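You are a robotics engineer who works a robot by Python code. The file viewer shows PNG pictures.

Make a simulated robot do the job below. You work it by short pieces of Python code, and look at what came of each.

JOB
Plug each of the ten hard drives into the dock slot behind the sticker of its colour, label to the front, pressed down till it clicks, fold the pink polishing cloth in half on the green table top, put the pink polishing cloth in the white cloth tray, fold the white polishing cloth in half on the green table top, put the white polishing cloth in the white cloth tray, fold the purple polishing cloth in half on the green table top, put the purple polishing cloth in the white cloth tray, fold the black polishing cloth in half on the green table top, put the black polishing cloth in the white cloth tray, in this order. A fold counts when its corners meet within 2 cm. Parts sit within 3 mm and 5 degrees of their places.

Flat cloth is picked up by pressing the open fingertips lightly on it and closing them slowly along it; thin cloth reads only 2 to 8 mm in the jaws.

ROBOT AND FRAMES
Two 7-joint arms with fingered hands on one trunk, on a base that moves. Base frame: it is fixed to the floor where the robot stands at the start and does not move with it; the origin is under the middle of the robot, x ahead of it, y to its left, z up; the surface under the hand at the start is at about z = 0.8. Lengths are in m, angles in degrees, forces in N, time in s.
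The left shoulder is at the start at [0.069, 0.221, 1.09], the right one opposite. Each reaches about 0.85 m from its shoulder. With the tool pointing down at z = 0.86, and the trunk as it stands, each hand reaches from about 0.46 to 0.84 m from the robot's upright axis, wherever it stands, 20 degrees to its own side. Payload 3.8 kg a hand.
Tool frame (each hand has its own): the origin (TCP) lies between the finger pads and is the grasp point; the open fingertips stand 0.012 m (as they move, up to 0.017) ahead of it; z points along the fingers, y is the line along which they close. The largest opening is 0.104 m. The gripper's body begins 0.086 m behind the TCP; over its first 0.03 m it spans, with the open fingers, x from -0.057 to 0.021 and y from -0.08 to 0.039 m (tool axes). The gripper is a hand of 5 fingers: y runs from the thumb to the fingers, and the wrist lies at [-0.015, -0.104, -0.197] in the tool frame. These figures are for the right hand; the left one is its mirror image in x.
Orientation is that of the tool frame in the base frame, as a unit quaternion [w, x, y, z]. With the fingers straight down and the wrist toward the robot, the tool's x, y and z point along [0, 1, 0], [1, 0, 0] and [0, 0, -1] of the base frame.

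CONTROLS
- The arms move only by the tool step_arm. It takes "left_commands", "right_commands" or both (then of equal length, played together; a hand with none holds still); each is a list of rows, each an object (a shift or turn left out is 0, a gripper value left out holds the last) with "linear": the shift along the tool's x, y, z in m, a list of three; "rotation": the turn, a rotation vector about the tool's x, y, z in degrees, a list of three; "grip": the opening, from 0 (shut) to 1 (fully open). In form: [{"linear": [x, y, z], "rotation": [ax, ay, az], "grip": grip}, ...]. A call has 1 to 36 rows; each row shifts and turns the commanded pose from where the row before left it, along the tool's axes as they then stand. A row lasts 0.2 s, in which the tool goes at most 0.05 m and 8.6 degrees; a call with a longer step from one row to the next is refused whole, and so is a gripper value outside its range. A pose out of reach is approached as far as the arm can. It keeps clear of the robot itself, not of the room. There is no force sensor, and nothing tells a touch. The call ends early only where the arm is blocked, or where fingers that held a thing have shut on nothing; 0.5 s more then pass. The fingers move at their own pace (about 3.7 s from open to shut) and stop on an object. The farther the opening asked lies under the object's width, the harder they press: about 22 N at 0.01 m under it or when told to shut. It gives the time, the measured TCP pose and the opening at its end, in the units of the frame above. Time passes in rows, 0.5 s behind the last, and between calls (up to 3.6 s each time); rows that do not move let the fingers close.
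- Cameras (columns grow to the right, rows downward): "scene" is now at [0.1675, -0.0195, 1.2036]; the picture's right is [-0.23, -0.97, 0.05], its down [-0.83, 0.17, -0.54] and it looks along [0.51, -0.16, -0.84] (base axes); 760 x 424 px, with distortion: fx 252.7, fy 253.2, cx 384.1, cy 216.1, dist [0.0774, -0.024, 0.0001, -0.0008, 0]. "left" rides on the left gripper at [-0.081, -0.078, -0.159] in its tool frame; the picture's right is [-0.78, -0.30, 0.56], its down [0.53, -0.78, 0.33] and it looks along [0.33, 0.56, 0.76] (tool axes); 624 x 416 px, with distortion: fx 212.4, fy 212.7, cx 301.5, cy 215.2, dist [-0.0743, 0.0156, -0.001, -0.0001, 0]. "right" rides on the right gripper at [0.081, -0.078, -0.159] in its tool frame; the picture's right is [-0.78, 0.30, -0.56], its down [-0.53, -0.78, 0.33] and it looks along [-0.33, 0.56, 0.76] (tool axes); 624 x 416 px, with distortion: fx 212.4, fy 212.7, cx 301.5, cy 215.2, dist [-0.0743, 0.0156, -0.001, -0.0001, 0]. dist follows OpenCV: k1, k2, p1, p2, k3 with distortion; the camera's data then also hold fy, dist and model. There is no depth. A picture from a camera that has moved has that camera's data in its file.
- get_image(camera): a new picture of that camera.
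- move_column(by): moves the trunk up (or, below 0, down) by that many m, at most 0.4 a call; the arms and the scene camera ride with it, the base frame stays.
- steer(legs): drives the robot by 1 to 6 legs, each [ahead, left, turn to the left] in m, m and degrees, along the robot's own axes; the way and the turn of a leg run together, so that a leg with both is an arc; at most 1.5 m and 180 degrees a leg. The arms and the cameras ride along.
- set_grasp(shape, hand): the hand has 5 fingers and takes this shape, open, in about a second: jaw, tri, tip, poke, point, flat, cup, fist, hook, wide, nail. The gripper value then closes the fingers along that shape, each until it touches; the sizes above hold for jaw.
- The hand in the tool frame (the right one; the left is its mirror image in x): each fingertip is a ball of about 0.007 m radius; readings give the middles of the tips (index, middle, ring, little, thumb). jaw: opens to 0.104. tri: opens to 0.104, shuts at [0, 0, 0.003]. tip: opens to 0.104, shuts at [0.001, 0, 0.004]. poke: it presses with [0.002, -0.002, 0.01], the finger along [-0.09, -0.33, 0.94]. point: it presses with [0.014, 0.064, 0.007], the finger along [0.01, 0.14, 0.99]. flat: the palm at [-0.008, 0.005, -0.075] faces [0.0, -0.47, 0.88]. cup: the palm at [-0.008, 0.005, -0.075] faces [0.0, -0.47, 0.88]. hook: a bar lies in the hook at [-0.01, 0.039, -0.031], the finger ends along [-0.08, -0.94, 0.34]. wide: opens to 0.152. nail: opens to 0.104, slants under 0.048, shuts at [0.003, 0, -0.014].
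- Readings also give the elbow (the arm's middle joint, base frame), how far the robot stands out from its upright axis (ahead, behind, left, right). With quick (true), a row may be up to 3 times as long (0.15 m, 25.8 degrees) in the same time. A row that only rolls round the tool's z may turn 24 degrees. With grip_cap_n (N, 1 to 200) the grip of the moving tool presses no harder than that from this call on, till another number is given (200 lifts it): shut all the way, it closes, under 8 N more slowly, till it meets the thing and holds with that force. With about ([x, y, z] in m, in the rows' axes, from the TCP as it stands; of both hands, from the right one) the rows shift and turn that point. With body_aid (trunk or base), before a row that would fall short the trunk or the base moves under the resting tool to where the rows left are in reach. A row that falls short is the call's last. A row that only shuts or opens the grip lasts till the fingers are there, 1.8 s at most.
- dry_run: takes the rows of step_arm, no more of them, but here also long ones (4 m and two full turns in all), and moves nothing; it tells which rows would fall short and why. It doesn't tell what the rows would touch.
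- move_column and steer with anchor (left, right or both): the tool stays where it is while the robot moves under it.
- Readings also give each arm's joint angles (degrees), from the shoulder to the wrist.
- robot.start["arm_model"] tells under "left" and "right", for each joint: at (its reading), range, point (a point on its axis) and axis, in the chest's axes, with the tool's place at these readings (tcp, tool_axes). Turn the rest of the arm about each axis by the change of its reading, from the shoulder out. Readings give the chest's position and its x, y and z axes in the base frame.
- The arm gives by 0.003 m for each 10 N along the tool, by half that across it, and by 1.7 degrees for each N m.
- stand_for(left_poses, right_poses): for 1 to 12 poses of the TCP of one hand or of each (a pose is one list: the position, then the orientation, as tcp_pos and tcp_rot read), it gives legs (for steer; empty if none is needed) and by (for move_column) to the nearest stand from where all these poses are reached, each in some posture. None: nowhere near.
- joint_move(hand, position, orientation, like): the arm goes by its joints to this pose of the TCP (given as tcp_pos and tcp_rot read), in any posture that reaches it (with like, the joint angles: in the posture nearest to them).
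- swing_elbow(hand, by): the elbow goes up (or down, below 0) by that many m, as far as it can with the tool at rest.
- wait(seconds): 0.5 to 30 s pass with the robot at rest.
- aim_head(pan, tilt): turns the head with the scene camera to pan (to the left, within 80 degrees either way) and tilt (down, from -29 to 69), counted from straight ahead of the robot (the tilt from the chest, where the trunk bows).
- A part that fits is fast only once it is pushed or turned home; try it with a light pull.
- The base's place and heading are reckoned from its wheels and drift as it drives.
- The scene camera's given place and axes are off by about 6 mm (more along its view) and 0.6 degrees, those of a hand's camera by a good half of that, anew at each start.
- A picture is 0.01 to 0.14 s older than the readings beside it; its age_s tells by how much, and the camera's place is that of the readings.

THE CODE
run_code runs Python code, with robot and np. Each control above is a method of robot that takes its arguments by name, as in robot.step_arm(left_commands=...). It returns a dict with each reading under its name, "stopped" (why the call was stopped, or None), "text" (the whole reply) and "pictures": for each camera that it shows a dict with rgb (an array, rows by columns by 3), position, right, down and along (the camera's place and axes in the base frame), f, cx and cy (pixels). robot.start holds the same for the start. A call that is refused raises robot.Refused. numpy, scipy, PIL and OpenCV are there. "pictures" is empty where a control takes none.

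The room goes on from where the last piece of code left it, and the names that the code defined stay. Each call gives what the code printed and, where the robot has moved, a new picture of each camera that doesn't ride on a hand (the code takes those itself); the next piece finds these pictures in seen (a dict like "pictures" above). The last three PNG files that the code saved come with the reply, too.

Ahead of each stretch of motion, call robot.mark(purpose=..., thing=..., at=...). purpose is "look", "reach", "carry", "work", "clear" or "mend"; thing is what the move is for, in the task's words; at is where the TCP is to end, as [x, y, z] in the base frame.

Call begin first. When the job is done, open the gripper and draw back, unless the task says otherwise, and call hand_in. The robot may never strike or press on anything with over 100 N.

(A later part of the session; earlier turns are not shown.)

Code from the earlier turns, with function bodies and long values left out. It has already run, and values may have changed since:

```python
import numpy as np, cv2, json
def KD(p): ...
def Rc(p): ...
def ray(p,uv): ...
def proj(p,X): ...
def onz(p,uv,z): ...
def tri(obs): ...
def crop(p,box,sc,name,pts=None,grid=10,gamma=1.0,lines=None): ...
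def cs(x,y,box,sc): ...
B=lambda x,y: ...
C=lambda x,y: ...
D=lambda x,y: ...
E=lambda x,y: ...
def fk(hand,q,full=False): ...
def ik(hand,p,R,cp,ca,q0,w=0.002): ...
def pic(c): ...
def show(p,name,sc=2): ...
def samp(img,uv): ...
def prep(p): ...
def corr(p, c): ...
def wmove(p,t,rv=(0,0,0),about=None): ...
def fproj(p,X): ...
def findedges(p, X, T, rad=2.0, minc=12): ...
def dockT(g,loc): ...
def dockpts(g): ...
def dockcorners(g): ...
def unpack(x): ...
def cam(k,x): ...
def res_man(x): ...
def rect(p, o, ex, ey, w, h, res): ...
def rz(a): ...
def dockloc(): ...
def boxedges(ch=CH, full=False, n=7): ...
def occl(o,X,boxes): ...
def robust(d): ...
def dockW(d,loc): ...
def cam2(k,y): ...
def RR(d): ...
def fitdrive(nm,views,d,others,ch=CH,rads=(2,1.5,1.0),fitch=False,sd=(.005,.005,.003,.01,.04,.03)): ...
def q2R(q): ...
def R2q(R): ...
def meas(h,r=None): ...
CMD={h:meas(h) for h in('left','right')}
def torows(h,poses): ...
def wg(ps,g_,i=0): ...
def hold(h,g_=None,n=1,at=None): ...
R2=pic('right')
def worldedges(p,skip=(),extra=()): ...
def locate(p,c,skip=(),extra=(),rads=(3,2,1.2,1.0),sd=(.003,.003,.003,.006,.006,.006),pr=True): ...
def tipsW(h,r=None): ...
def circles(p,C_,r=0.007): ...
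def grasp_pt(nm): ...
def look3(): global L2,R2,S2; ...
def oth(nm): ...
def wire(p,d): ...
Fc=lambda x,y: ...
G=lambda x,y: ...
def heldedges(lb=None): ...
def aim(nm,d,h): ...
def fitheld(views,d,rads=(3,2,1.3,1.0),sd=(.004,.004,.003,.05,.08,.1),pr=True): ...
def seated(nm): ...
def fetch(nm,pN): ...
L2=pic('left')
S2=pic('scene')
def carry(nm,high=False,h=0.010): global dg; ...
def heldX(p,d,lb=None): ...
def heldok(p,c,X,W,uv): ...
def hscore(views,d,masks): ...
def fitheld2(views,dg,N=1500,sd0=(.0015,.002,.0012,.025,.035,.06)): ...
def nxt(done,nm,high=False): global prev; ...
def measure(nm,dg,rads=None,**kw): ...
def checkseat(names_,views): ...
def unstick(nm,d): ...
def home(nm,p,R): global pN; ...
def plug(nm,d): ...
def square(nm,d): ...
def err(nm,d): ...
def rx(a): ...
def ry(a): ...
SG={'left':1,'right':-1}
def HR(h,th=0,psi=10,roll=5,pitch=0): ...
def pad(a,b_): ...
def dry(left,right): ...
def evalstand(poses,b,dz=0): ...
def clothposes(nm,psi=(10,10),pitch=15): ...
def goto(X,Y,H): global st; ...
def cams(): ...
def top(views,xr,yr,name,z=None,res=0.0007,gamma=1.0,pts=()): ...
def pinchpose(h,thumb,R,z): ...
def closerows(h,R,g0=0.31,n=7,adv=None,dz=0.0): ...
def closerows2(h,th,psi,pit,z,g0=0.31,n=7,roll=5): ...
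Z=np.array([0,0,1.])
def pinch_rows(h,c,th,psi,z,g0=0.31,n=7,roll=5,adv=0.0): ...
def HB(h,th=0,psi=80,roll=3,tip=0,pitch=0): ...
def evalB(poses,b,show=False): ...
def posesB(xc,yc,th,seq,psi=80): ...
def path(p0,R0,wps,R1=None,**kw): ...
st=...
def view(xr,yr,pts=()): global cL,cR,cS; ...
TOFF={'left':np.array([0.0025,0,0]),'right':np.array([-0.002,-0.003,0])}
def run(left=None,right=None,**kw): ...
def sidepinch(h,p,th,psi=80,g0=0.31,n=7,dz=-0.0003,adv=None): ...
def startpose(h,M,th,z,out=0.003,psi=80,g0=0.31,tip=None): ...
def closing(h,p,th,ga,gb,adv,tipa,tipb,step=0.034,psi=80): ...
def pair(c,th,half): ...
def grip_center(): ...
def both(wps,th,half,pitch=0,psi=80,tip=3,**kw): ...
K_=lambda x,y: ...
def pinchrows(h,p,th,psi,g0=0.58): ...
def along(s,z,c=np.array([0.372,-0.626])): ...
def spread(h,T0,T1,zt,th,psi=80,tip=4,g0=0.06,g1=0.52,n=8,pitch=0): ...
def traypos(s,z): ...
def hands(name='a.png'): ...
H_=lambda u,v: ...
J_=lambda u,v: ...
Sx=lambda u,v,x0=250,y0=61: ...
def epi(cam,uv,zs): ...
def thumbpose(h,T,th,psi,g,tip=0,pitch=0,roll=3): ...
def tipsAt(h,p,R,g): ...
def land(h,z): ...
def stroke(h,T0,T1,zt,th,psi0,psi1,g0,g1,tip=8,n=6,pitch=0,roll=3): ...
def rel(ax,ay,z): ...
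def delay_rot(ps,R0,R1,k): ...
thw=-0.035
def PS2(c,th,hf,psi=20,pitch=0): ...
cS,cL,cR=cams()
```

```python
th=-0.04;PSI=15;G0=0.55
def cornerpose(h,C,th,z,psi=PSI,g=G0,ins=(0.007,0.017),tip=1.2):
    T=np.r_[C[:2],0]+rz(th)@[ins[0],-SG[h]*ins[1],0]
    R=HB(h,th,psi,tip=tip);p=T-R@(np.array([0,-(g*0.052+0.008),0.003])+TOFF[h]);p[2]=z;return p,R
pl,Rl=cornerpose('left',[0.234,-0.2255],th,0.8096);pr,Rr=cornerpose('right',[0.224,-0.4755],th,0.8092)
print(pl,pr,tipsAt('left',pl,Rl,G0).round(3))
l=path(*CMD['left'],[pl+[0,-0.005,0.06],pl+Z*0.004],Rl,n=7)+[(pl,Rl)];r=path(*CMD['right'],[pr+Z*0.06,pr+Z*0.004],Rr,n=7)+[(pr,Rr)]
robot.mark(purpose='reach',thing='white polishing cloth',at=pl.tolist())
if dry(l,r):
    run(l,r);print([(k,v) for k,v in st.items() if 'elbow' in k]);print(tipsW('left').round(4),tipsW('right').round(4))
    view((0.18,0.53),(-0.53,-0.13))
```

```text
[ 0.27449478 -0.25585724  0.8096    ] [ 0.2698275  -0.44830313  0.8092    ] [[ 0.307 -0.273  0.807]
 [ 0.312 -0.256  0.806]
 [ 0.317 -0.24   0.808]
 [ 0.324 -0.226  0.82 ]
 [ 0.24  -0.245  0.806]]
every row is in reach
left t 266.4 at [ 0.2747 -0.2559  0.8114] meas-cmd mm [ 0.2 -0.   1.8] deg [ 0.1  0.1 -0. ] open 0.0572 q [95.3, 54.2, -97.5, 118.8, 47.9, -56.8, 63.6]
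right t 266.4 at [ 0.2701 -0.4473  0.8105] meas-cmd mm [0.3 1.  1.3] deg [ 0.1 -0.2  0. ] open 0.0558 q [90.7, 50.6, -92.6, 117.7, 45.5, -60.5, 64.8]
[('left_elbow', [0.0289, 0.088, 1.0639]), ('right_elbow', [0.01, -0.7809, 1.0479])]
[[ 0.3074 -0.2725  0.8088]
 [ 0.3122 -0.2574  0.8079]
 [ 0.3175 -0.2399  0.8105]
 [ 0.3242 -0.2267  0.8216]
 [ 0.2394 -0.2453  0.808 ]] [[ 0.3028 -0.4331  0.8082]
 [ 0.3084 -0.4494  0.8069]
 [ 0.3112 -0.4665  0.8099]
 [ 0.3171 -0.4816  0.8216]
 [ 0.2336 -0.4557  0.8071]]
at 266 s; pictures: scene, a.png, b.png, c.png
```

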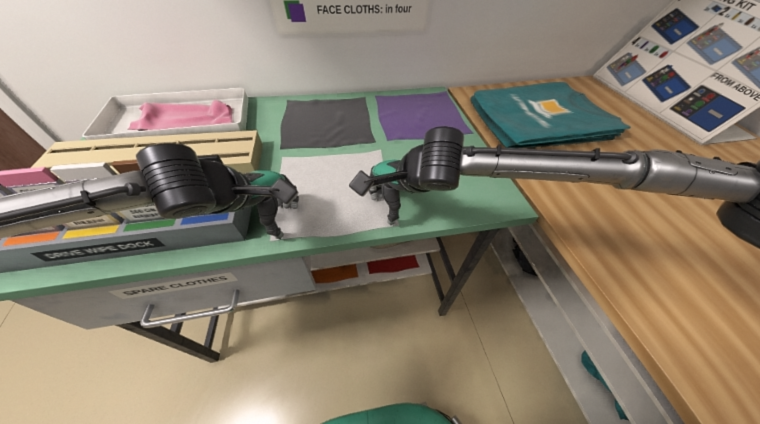

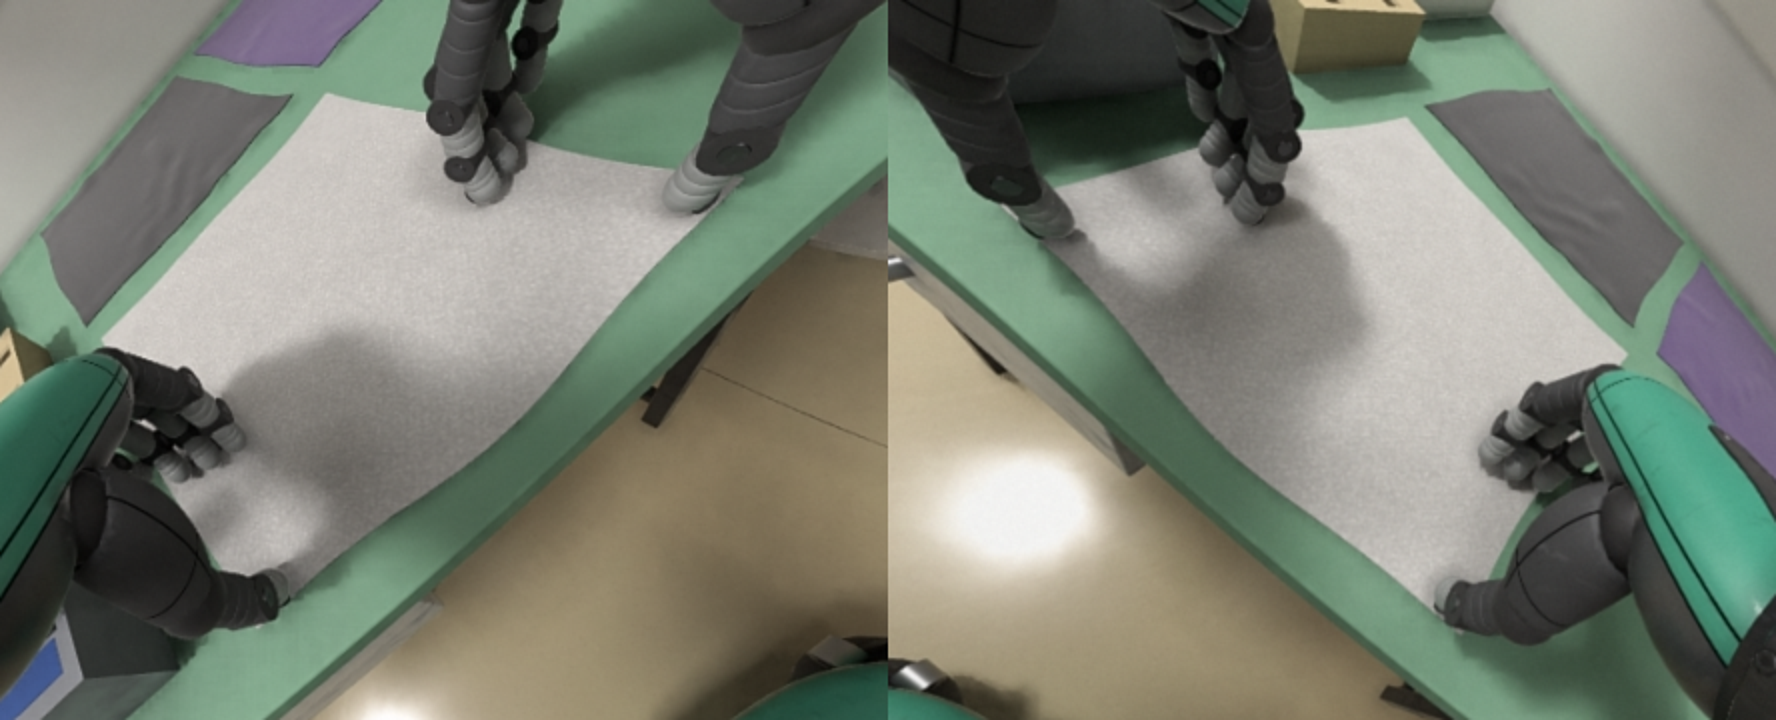

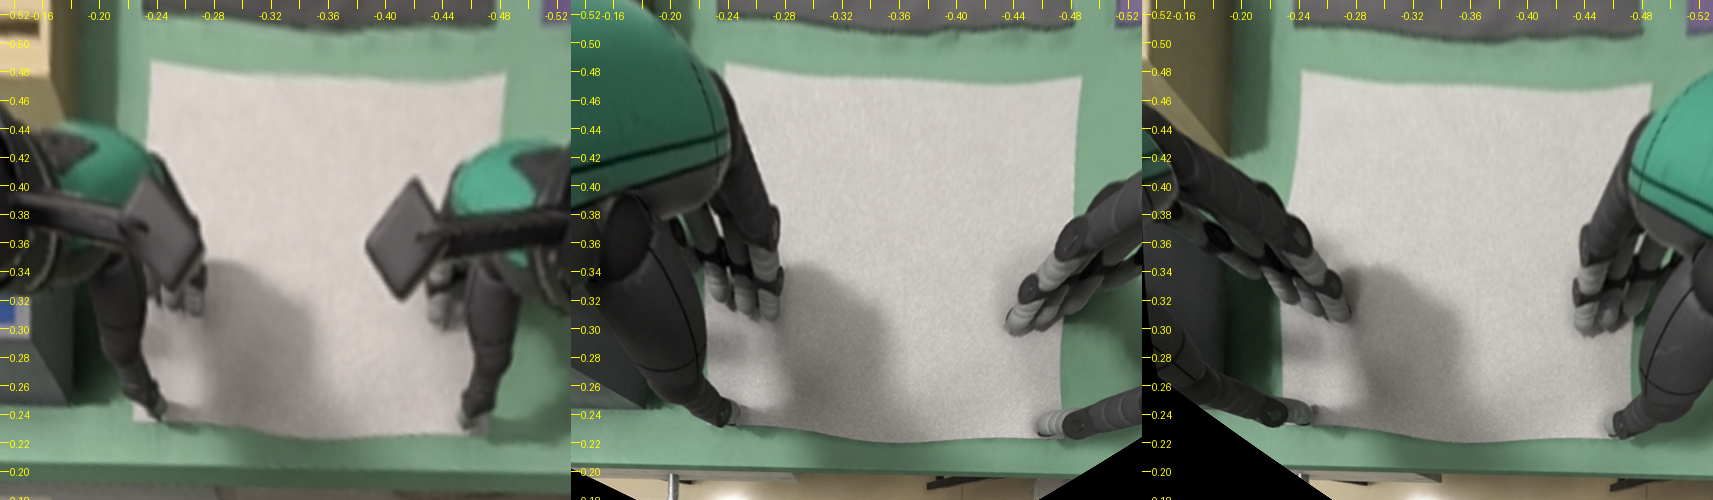

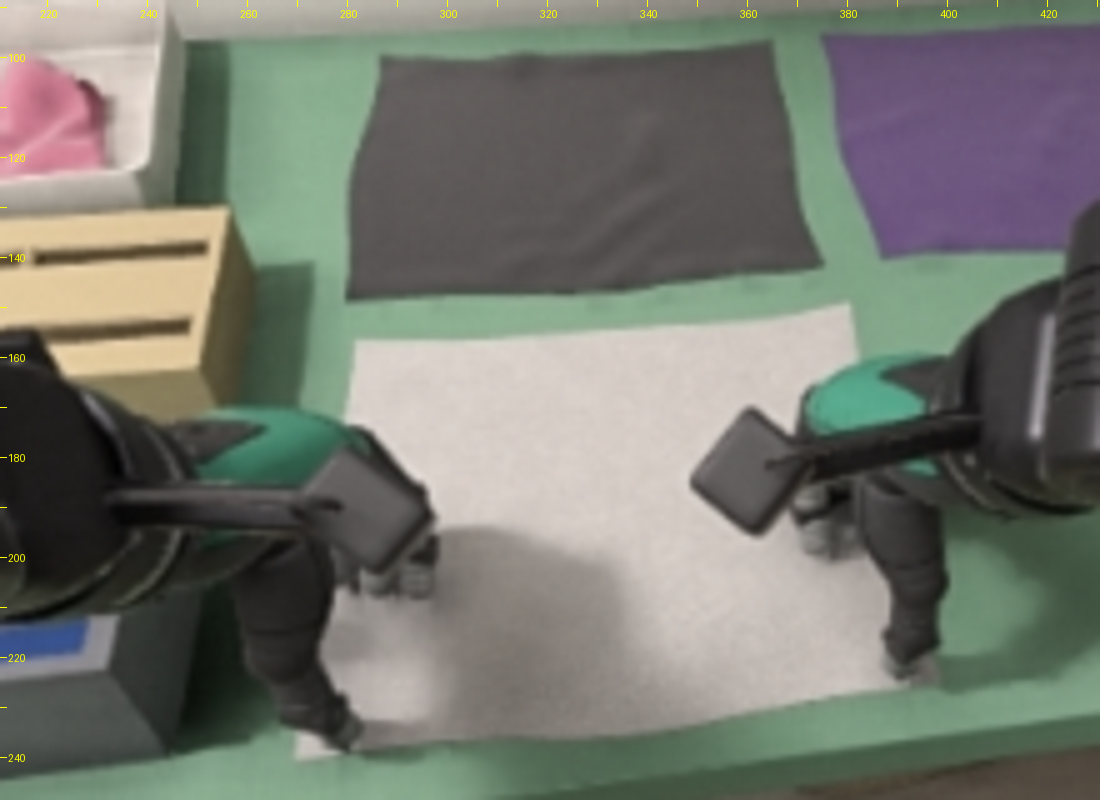

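```python
pl2=pl+Z*0.0006;pr2=pr+Z*0.0002
run(pinchrows('left',pl2,th,PSI,G0)[1:],pinchrows('right',pr2,th,PSI,G0)[1:])
print(tipsW('left').round(4),tipsW('right').round(4))
view((0.18,0.53),(-0.53,-0.13))
```

```text
left t 270.5 at [ 0.2807 -0.2578  0.8118] meas-cmd mm [-0.5  0.1  1.6] deg [ 0.1 -0.2 -0. ] open 0.0 q [94.1, 54.6, -97.1, 119.3, 43.4, -55.5, 65.7]
right t 270.5 at [ 0.2762 -0.4453  0.811 ] meas-cmd mm [-0.5  1.5  1.6] deg [-0.1 -0.2  0.1] open 0.0 q [89.7, 50.7, -92.4, 117.9, 41.8, -59.3, 66.2]
[[ 0.2818 -0.2651  0.8087]
 [ 0.2847 -0.2482  0.8073]
 [ 0.2893 -0.2311  0.8099]
 [ 0.2952 -0.217   0.823 ]
 [ 0.2756 -0.2557  0.8072]] [[ 0.2763 -0.4361  0.8072]
 [ 0.2795 -0.4554  0.8066]
 [ 0.2819 -0.4731  0.8091]
 [ 0.2869 -0.4881  0.8212]
 [ 0.2745 -0.4458  0.8078]]
at 271 s; pictures: scene, a.png, b.png, c.png
```

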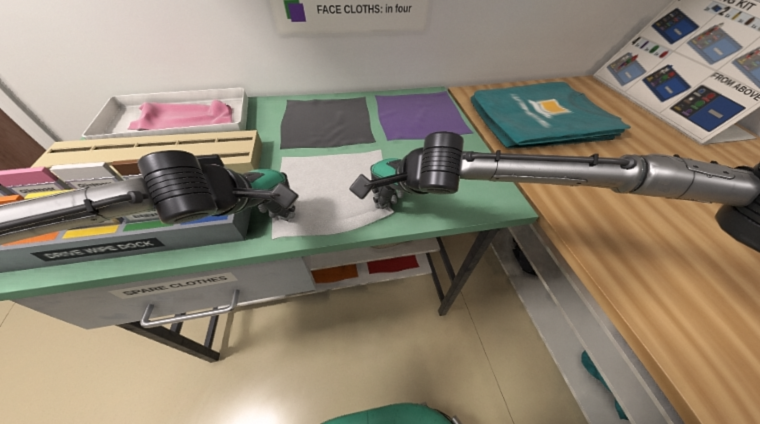

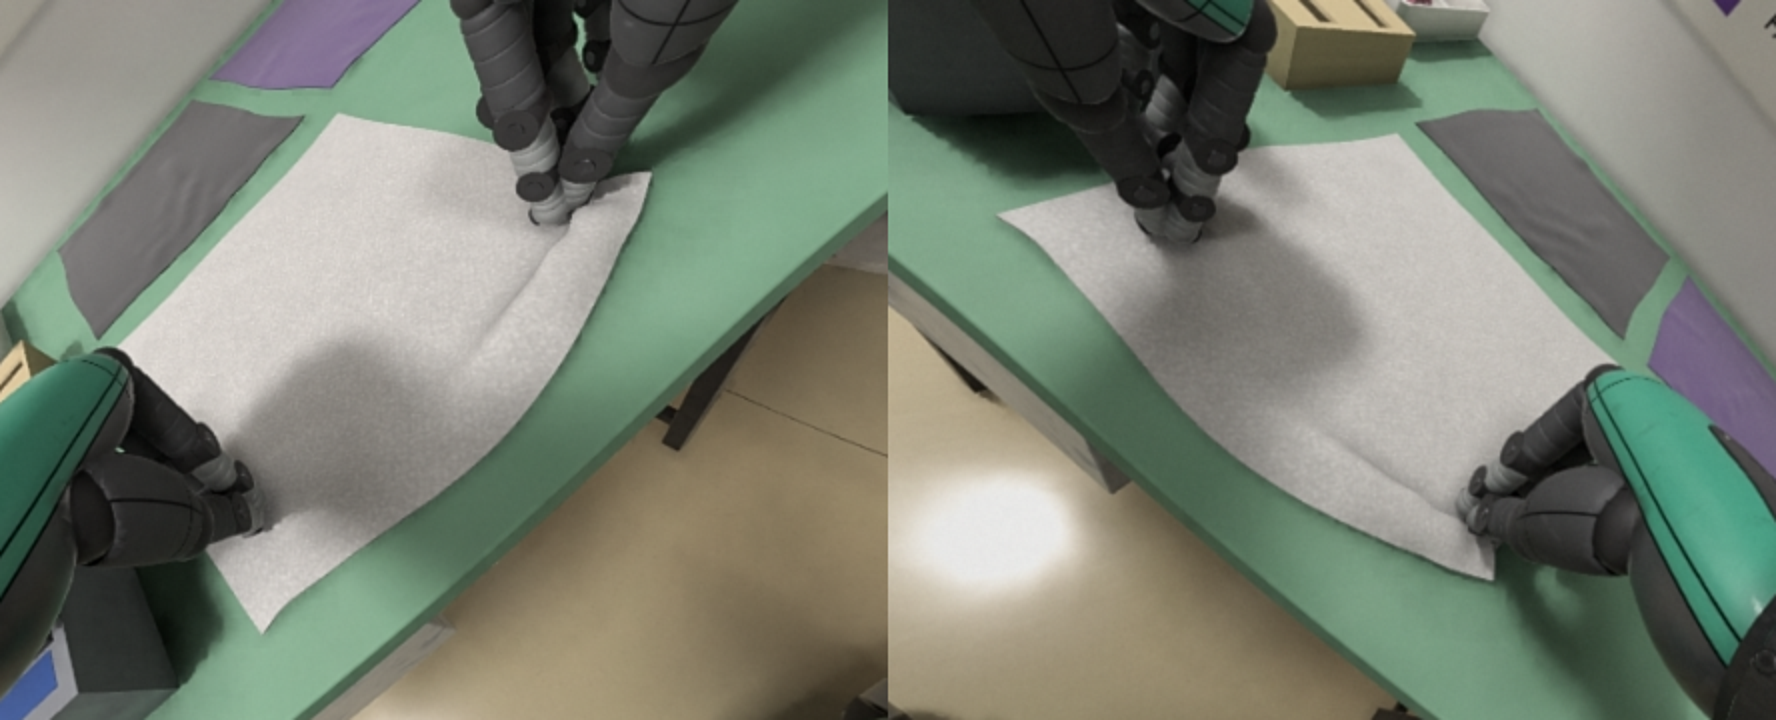

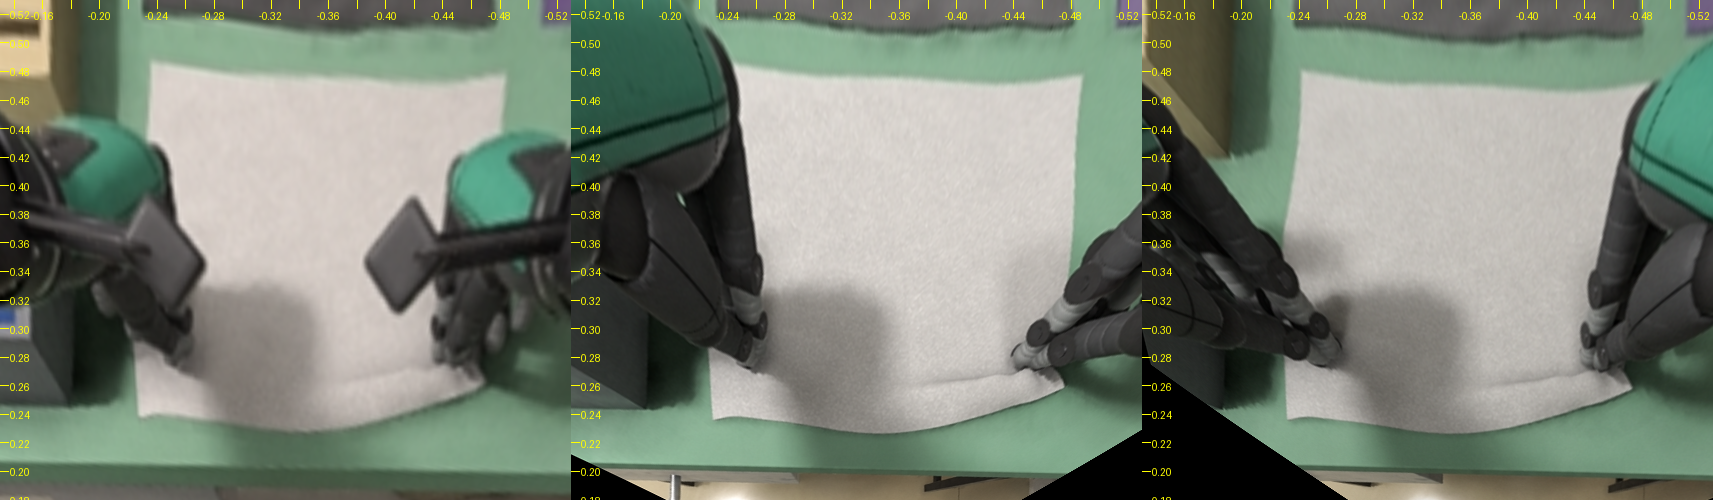

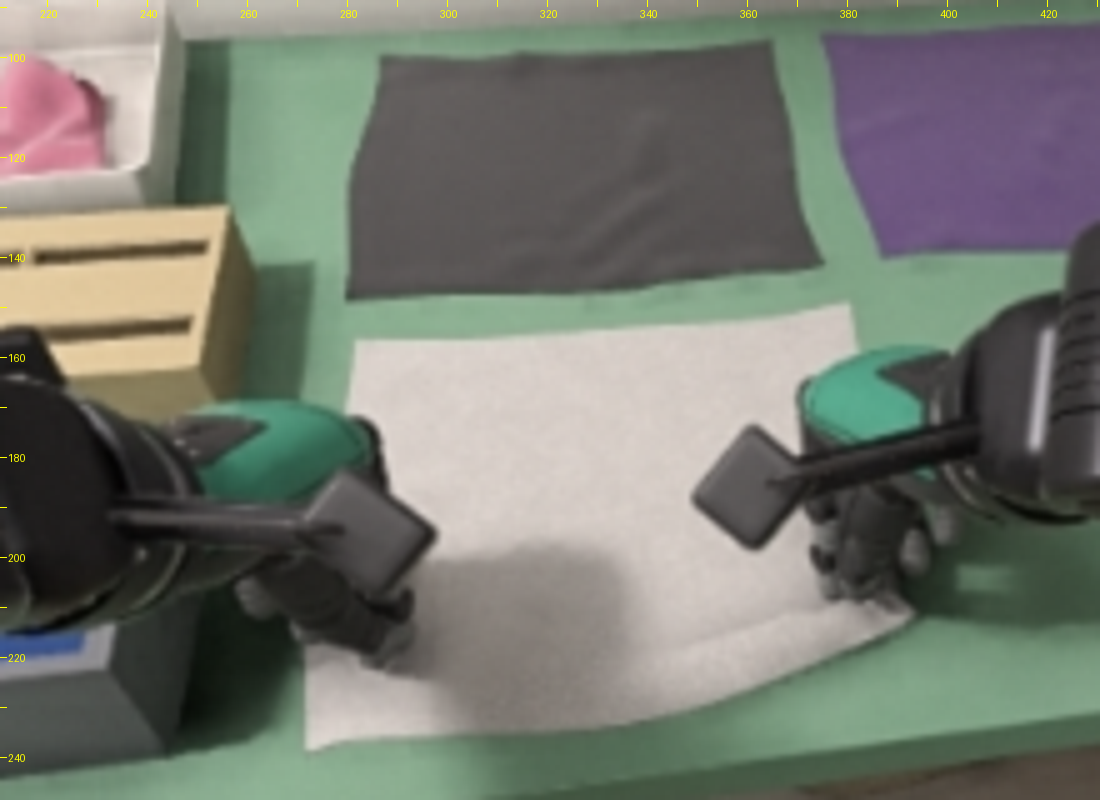

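```python
crop(R2,(250,215,340,305),11,'a.png',gamma=1.3)
crop(L2,(410,50,520,150),10,'b.png',gamma=1.3)
crop(L2,(260,215,350,325),9,'c.png',gamma=1.3)
print(st['left_fingertips'],st['right_fingertips'])
```

```text
[[-0.0065, 0.003, 0.0037], [0.0106, 0.0006, 0.004], [0.0281, 0.0001, 0.0005], [0.0427, 0.0025, -0.0132], [0.0007, -0.0058, 0.0042]] [[0.0087, 0.0018, 0.0044], [-0.0108, 0.0007, 0.0039], [-0.0284, -0.0007, 0.0004], [-0.0436, 0.0017, -0.0123], [-0.0003, -0.002, 0.0031]]
at 271 s; pictures: a.png, b.png, c.png
```

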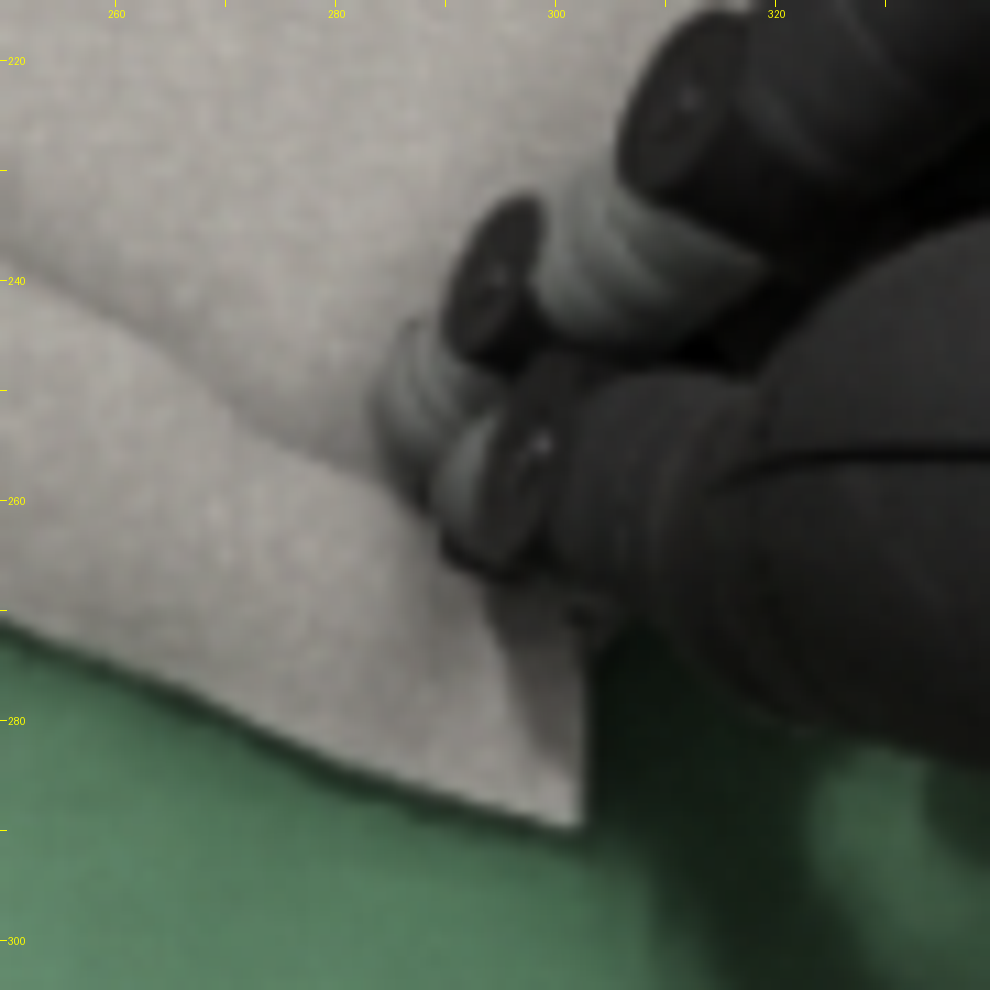

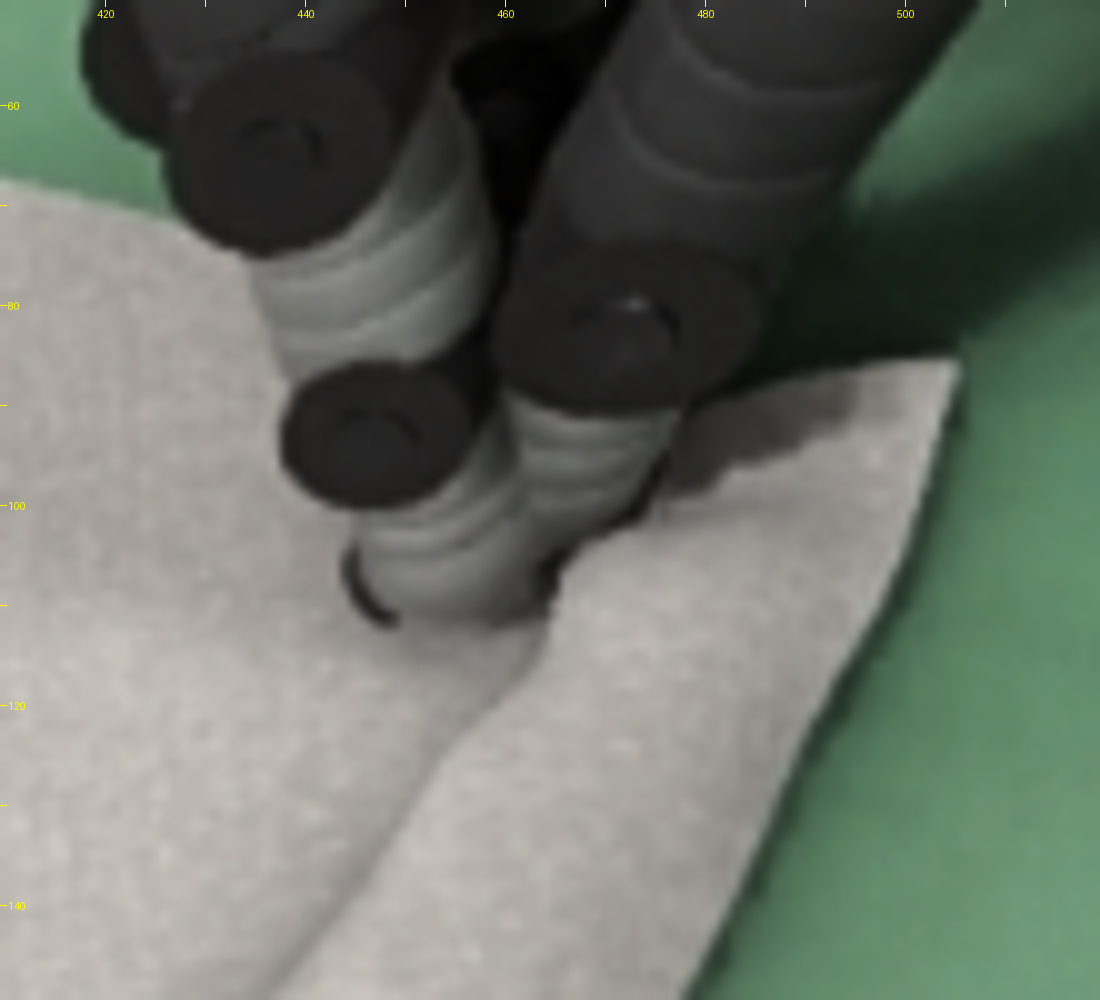

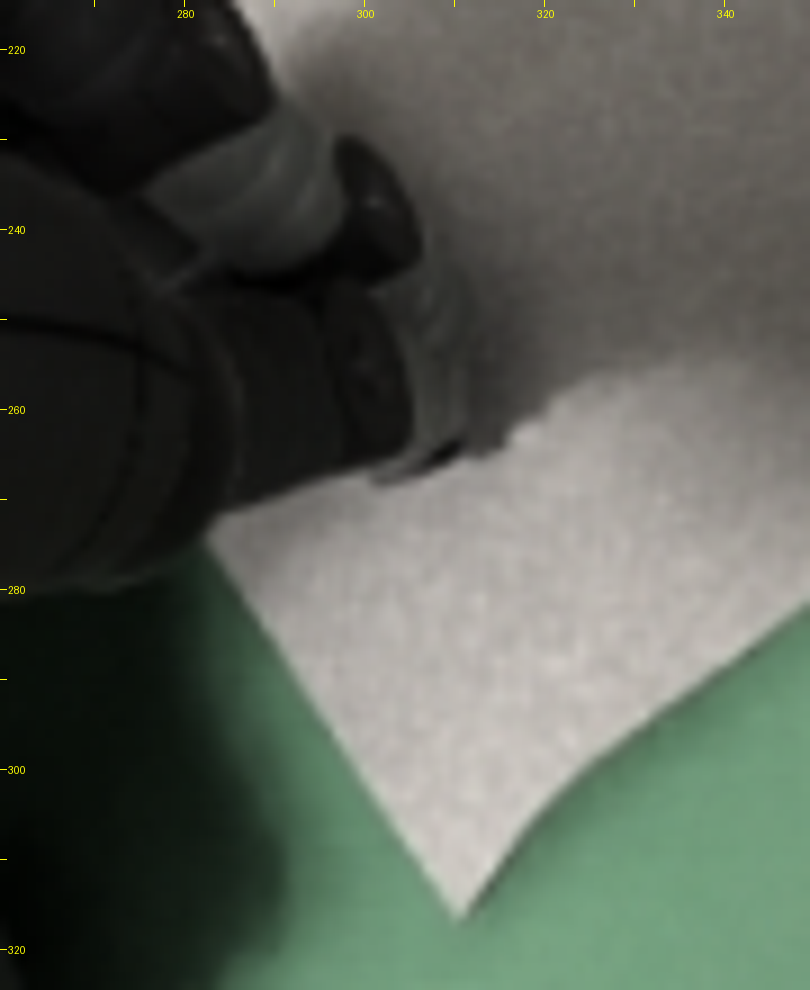

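```python
TB={'left':0.9,'right':0.3}
def tipfor(h,g): return min(7.0,np.degrees(0.0022/(g*0.104+0.0155))+TB[h])
pl,Rl=cornerpose('left',[0.237,-0.229],th,0.8096,tip=tipfor('left',G0));pr,Rr=cornerpose('right',[0.228,-0.4755],th,0.8092,tip=tipfor('right',G0))
l=[(CMD['left'][0]+Z*0.008,CMD['left'][1],0.0),(CMD['left'][0]+Z*0.016,CMD['left'][1],0.15),(pl+Z*0.016,Rl,G0),(pl+Z*0.016,Rl,G0)]
r=[(CMD['right'][0]+Z*0.008,CMD['right'][1],0.0),(CMD['right'][0]+Z*0.016,CMD['right'][1],0.15),(pr+Z*0.016,Rr,G0),(pr+Z*0.016,Rr,G0)]
robot.mark(purpose='mend',thing='white polishing cloth',at=pl.tolist())
run(l,r);print(st['left_fingertips'],st['right_fingertips'])
view((0.18,0.53),(-0.53,-0.13))
```

```text
left t 273.0 at [ 0.2784 -0.259   0.8257] meas-cmd mm [1.  0.3 0.1] deg [-0.1 -0.3  0. ] open 0.0559 q [95.7, 54.7, -95.8, 120.0, 47.4, -57.6, 64.0]
right t 273.0 at [ 0.2746 -0.4483  0.8253] meas-cmd mm [0.8 0.  0.1] deg [ 0.3 -0.1 -0. ] open 0.0573 q [93.1, 51.1, -92.6, 118.2, 47.2, -60.5, 64.5]
[[-0.0057, 0.0349, 0.0046], [0.0123, 0.0346, 0.0039], [0.0276, 0.0363, 0.0004], [0.0423, 0.0373, -0.0116], [0.0, -0.0366, 0.003]] [[0.0062, 0.035, 0.0033], [-0.0109, 0.0364, 0.0041], [-0.0279, 0.0361, 0.0005], [-0.0425, 0.0395, -0.0118], [-0.0006, -0.0375, 0.0029]]
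at 273 s; pictures: scene, a.png, b.png, c.png
```

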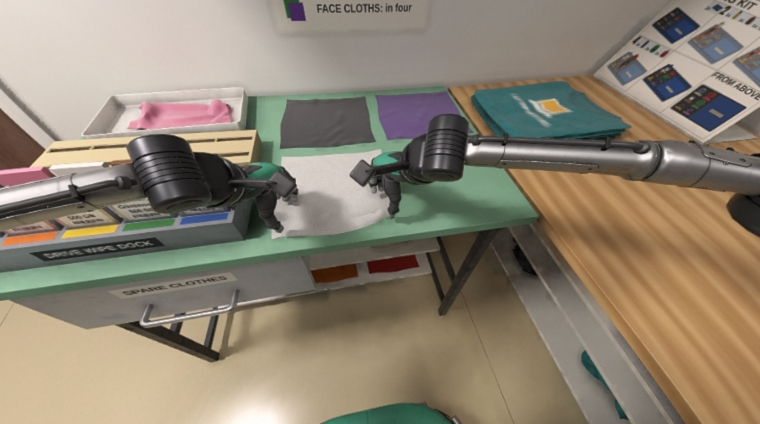

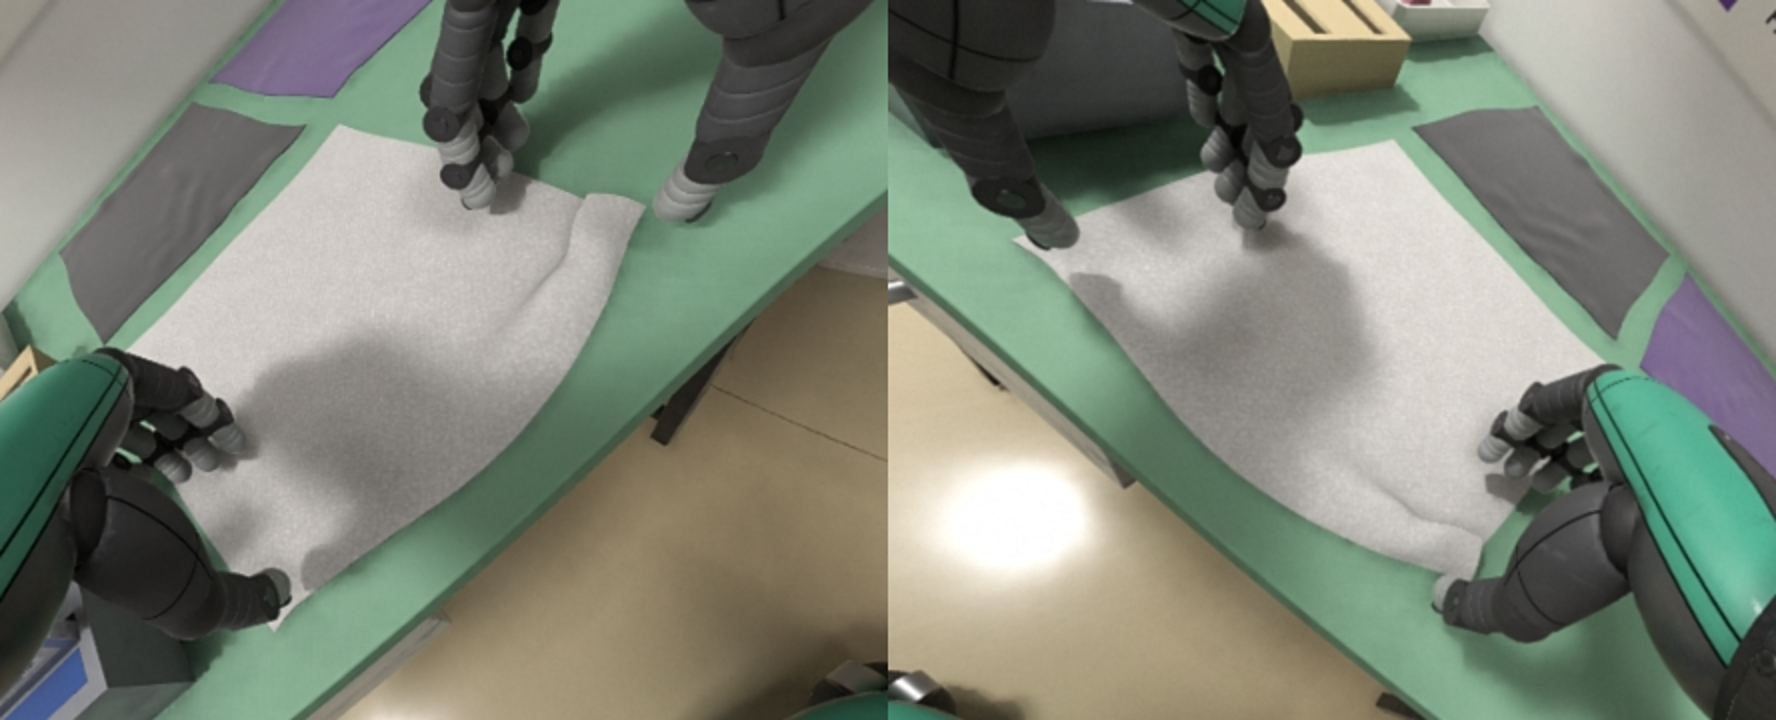

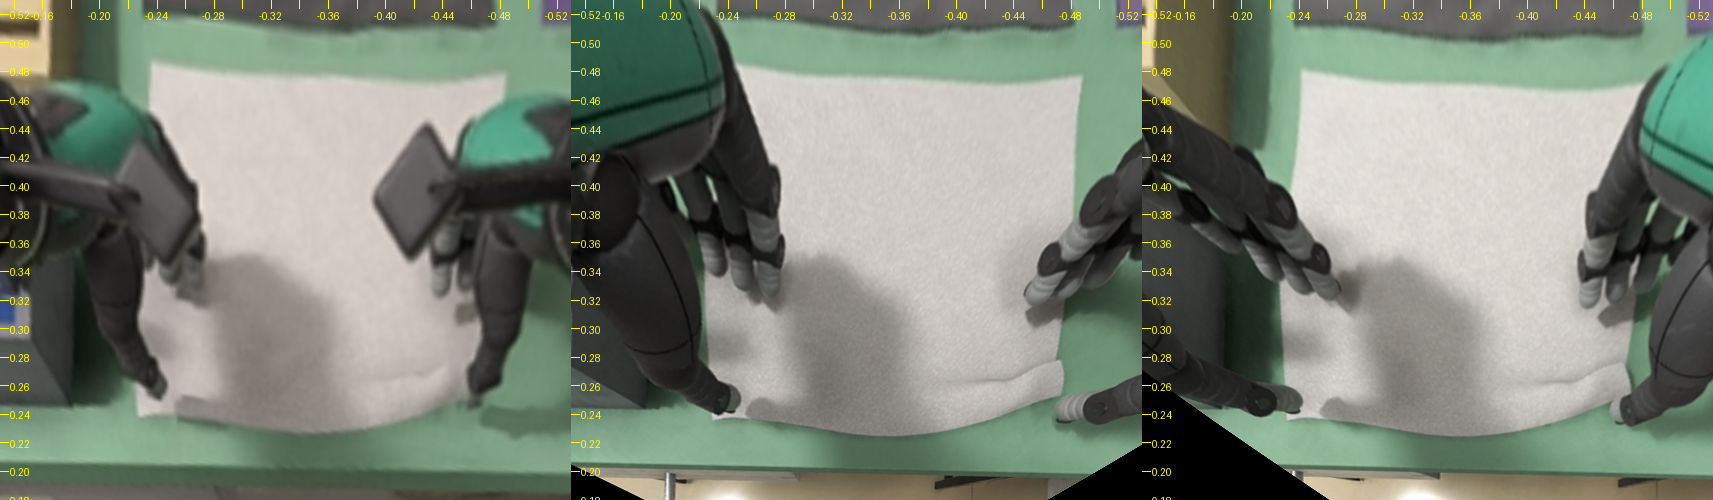

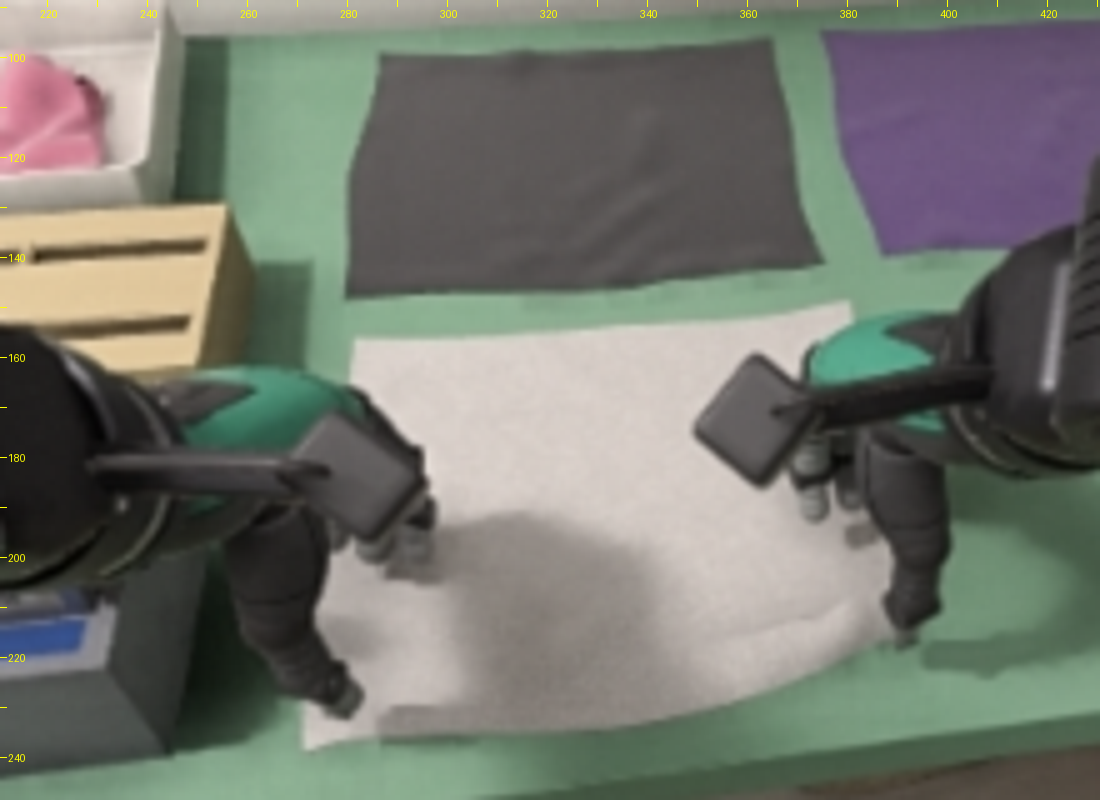

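```python
def pinch2(h,p,th,psi,ga,gb,adv=0.0,step=0.036,pitch=0,tipf=None):
    tipf=tipf or tipfor
    n=max(1,int(np.ceil(abs(ga-gb)/step-1e-6)));yv=HB(h,th,psi,0)[:,1];out=[]
    for i in range(n):
        f=(i+1)/n;g=ga+(gb-ga)*f;out.append((p+yv*adv*f,HB(h,th,psi,tip=tipfor(h,g) if tipf is None else tipf(h,g),pitch=pitch),g))
    return out
GR=0.40
pl,Rl=cornerpose('left',[0.2365,-0.229],th,0.8096,ins=(0.007,0.017),tip=tipfor('left',G0))
pr,Rr=cornerpose('right',[0.247,-0.472],th,0.8090,g=GR,ins=(0.003,0.017),tip=tipfor('right',GR))
l=[(pl+Z*0.008,Rl,G0),(pl+Z*0.002,Rl,G0),(pl,Rl,G0),(pl,Rl,G0)]+pinch2('left',pl,th,PSI,G0,0.37,0.003)
r=[(pr+Z*0.014,Rr,GR),(pr+Z*0.008,Rr,GR),(pr+Z*0.002,Rr,GR),(pr,Rr,GR),(pr,Rr,GR)]+pinch2('right',pr,th,PSI,GR,0.27,0.0)
l,r=pad(l,r)
run(l,r);print(tipsW('left').round(4),tipsW('right').round(4))
view((0.18,0.53),(-0.53,-0.13))
```

```text
left t 275.3 at [ 0.2783 -0.2596  0.812 ] meas-cmd mm [-1.5  0.6  2.4] deg [0.1 0.5 0.1] open 0.0399 q [95.2, 53.9, -97.8, 118.9, 45.5, -56.2, 65.2]
right t 275.3 at [ 0.2807 -0.4462  0.8093] meas-cmd mm [-0.4  0.2  0.3] deg [0.1 0.  0.1] open 0.0242 q [90.7, 50.1, -93.3, 116.3, 43.6, -58.4, 65.5]
[[ 0.2984 -0.2722  0.8089]
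 [ 0.3052 -0.2563  0.8079]
 [ 0.3104 -0.2401  0.8103]
 [ 0.3153 -0.2274  0.8224]
 [ 0.2506 -0.2505  0.8079]] [[ 0.2935 -0.4372  0.8087]
 [ 0.3018 -0.4528  0.8069]
 [ 0.3011 -0.4703  0.8088]
 [ 0.3063 -0.4847  0.8195]
 [ 0.2693 -0.4477  0.809 ]]
at 276 s; pictures: scene, a.png, b.png, c.png
```

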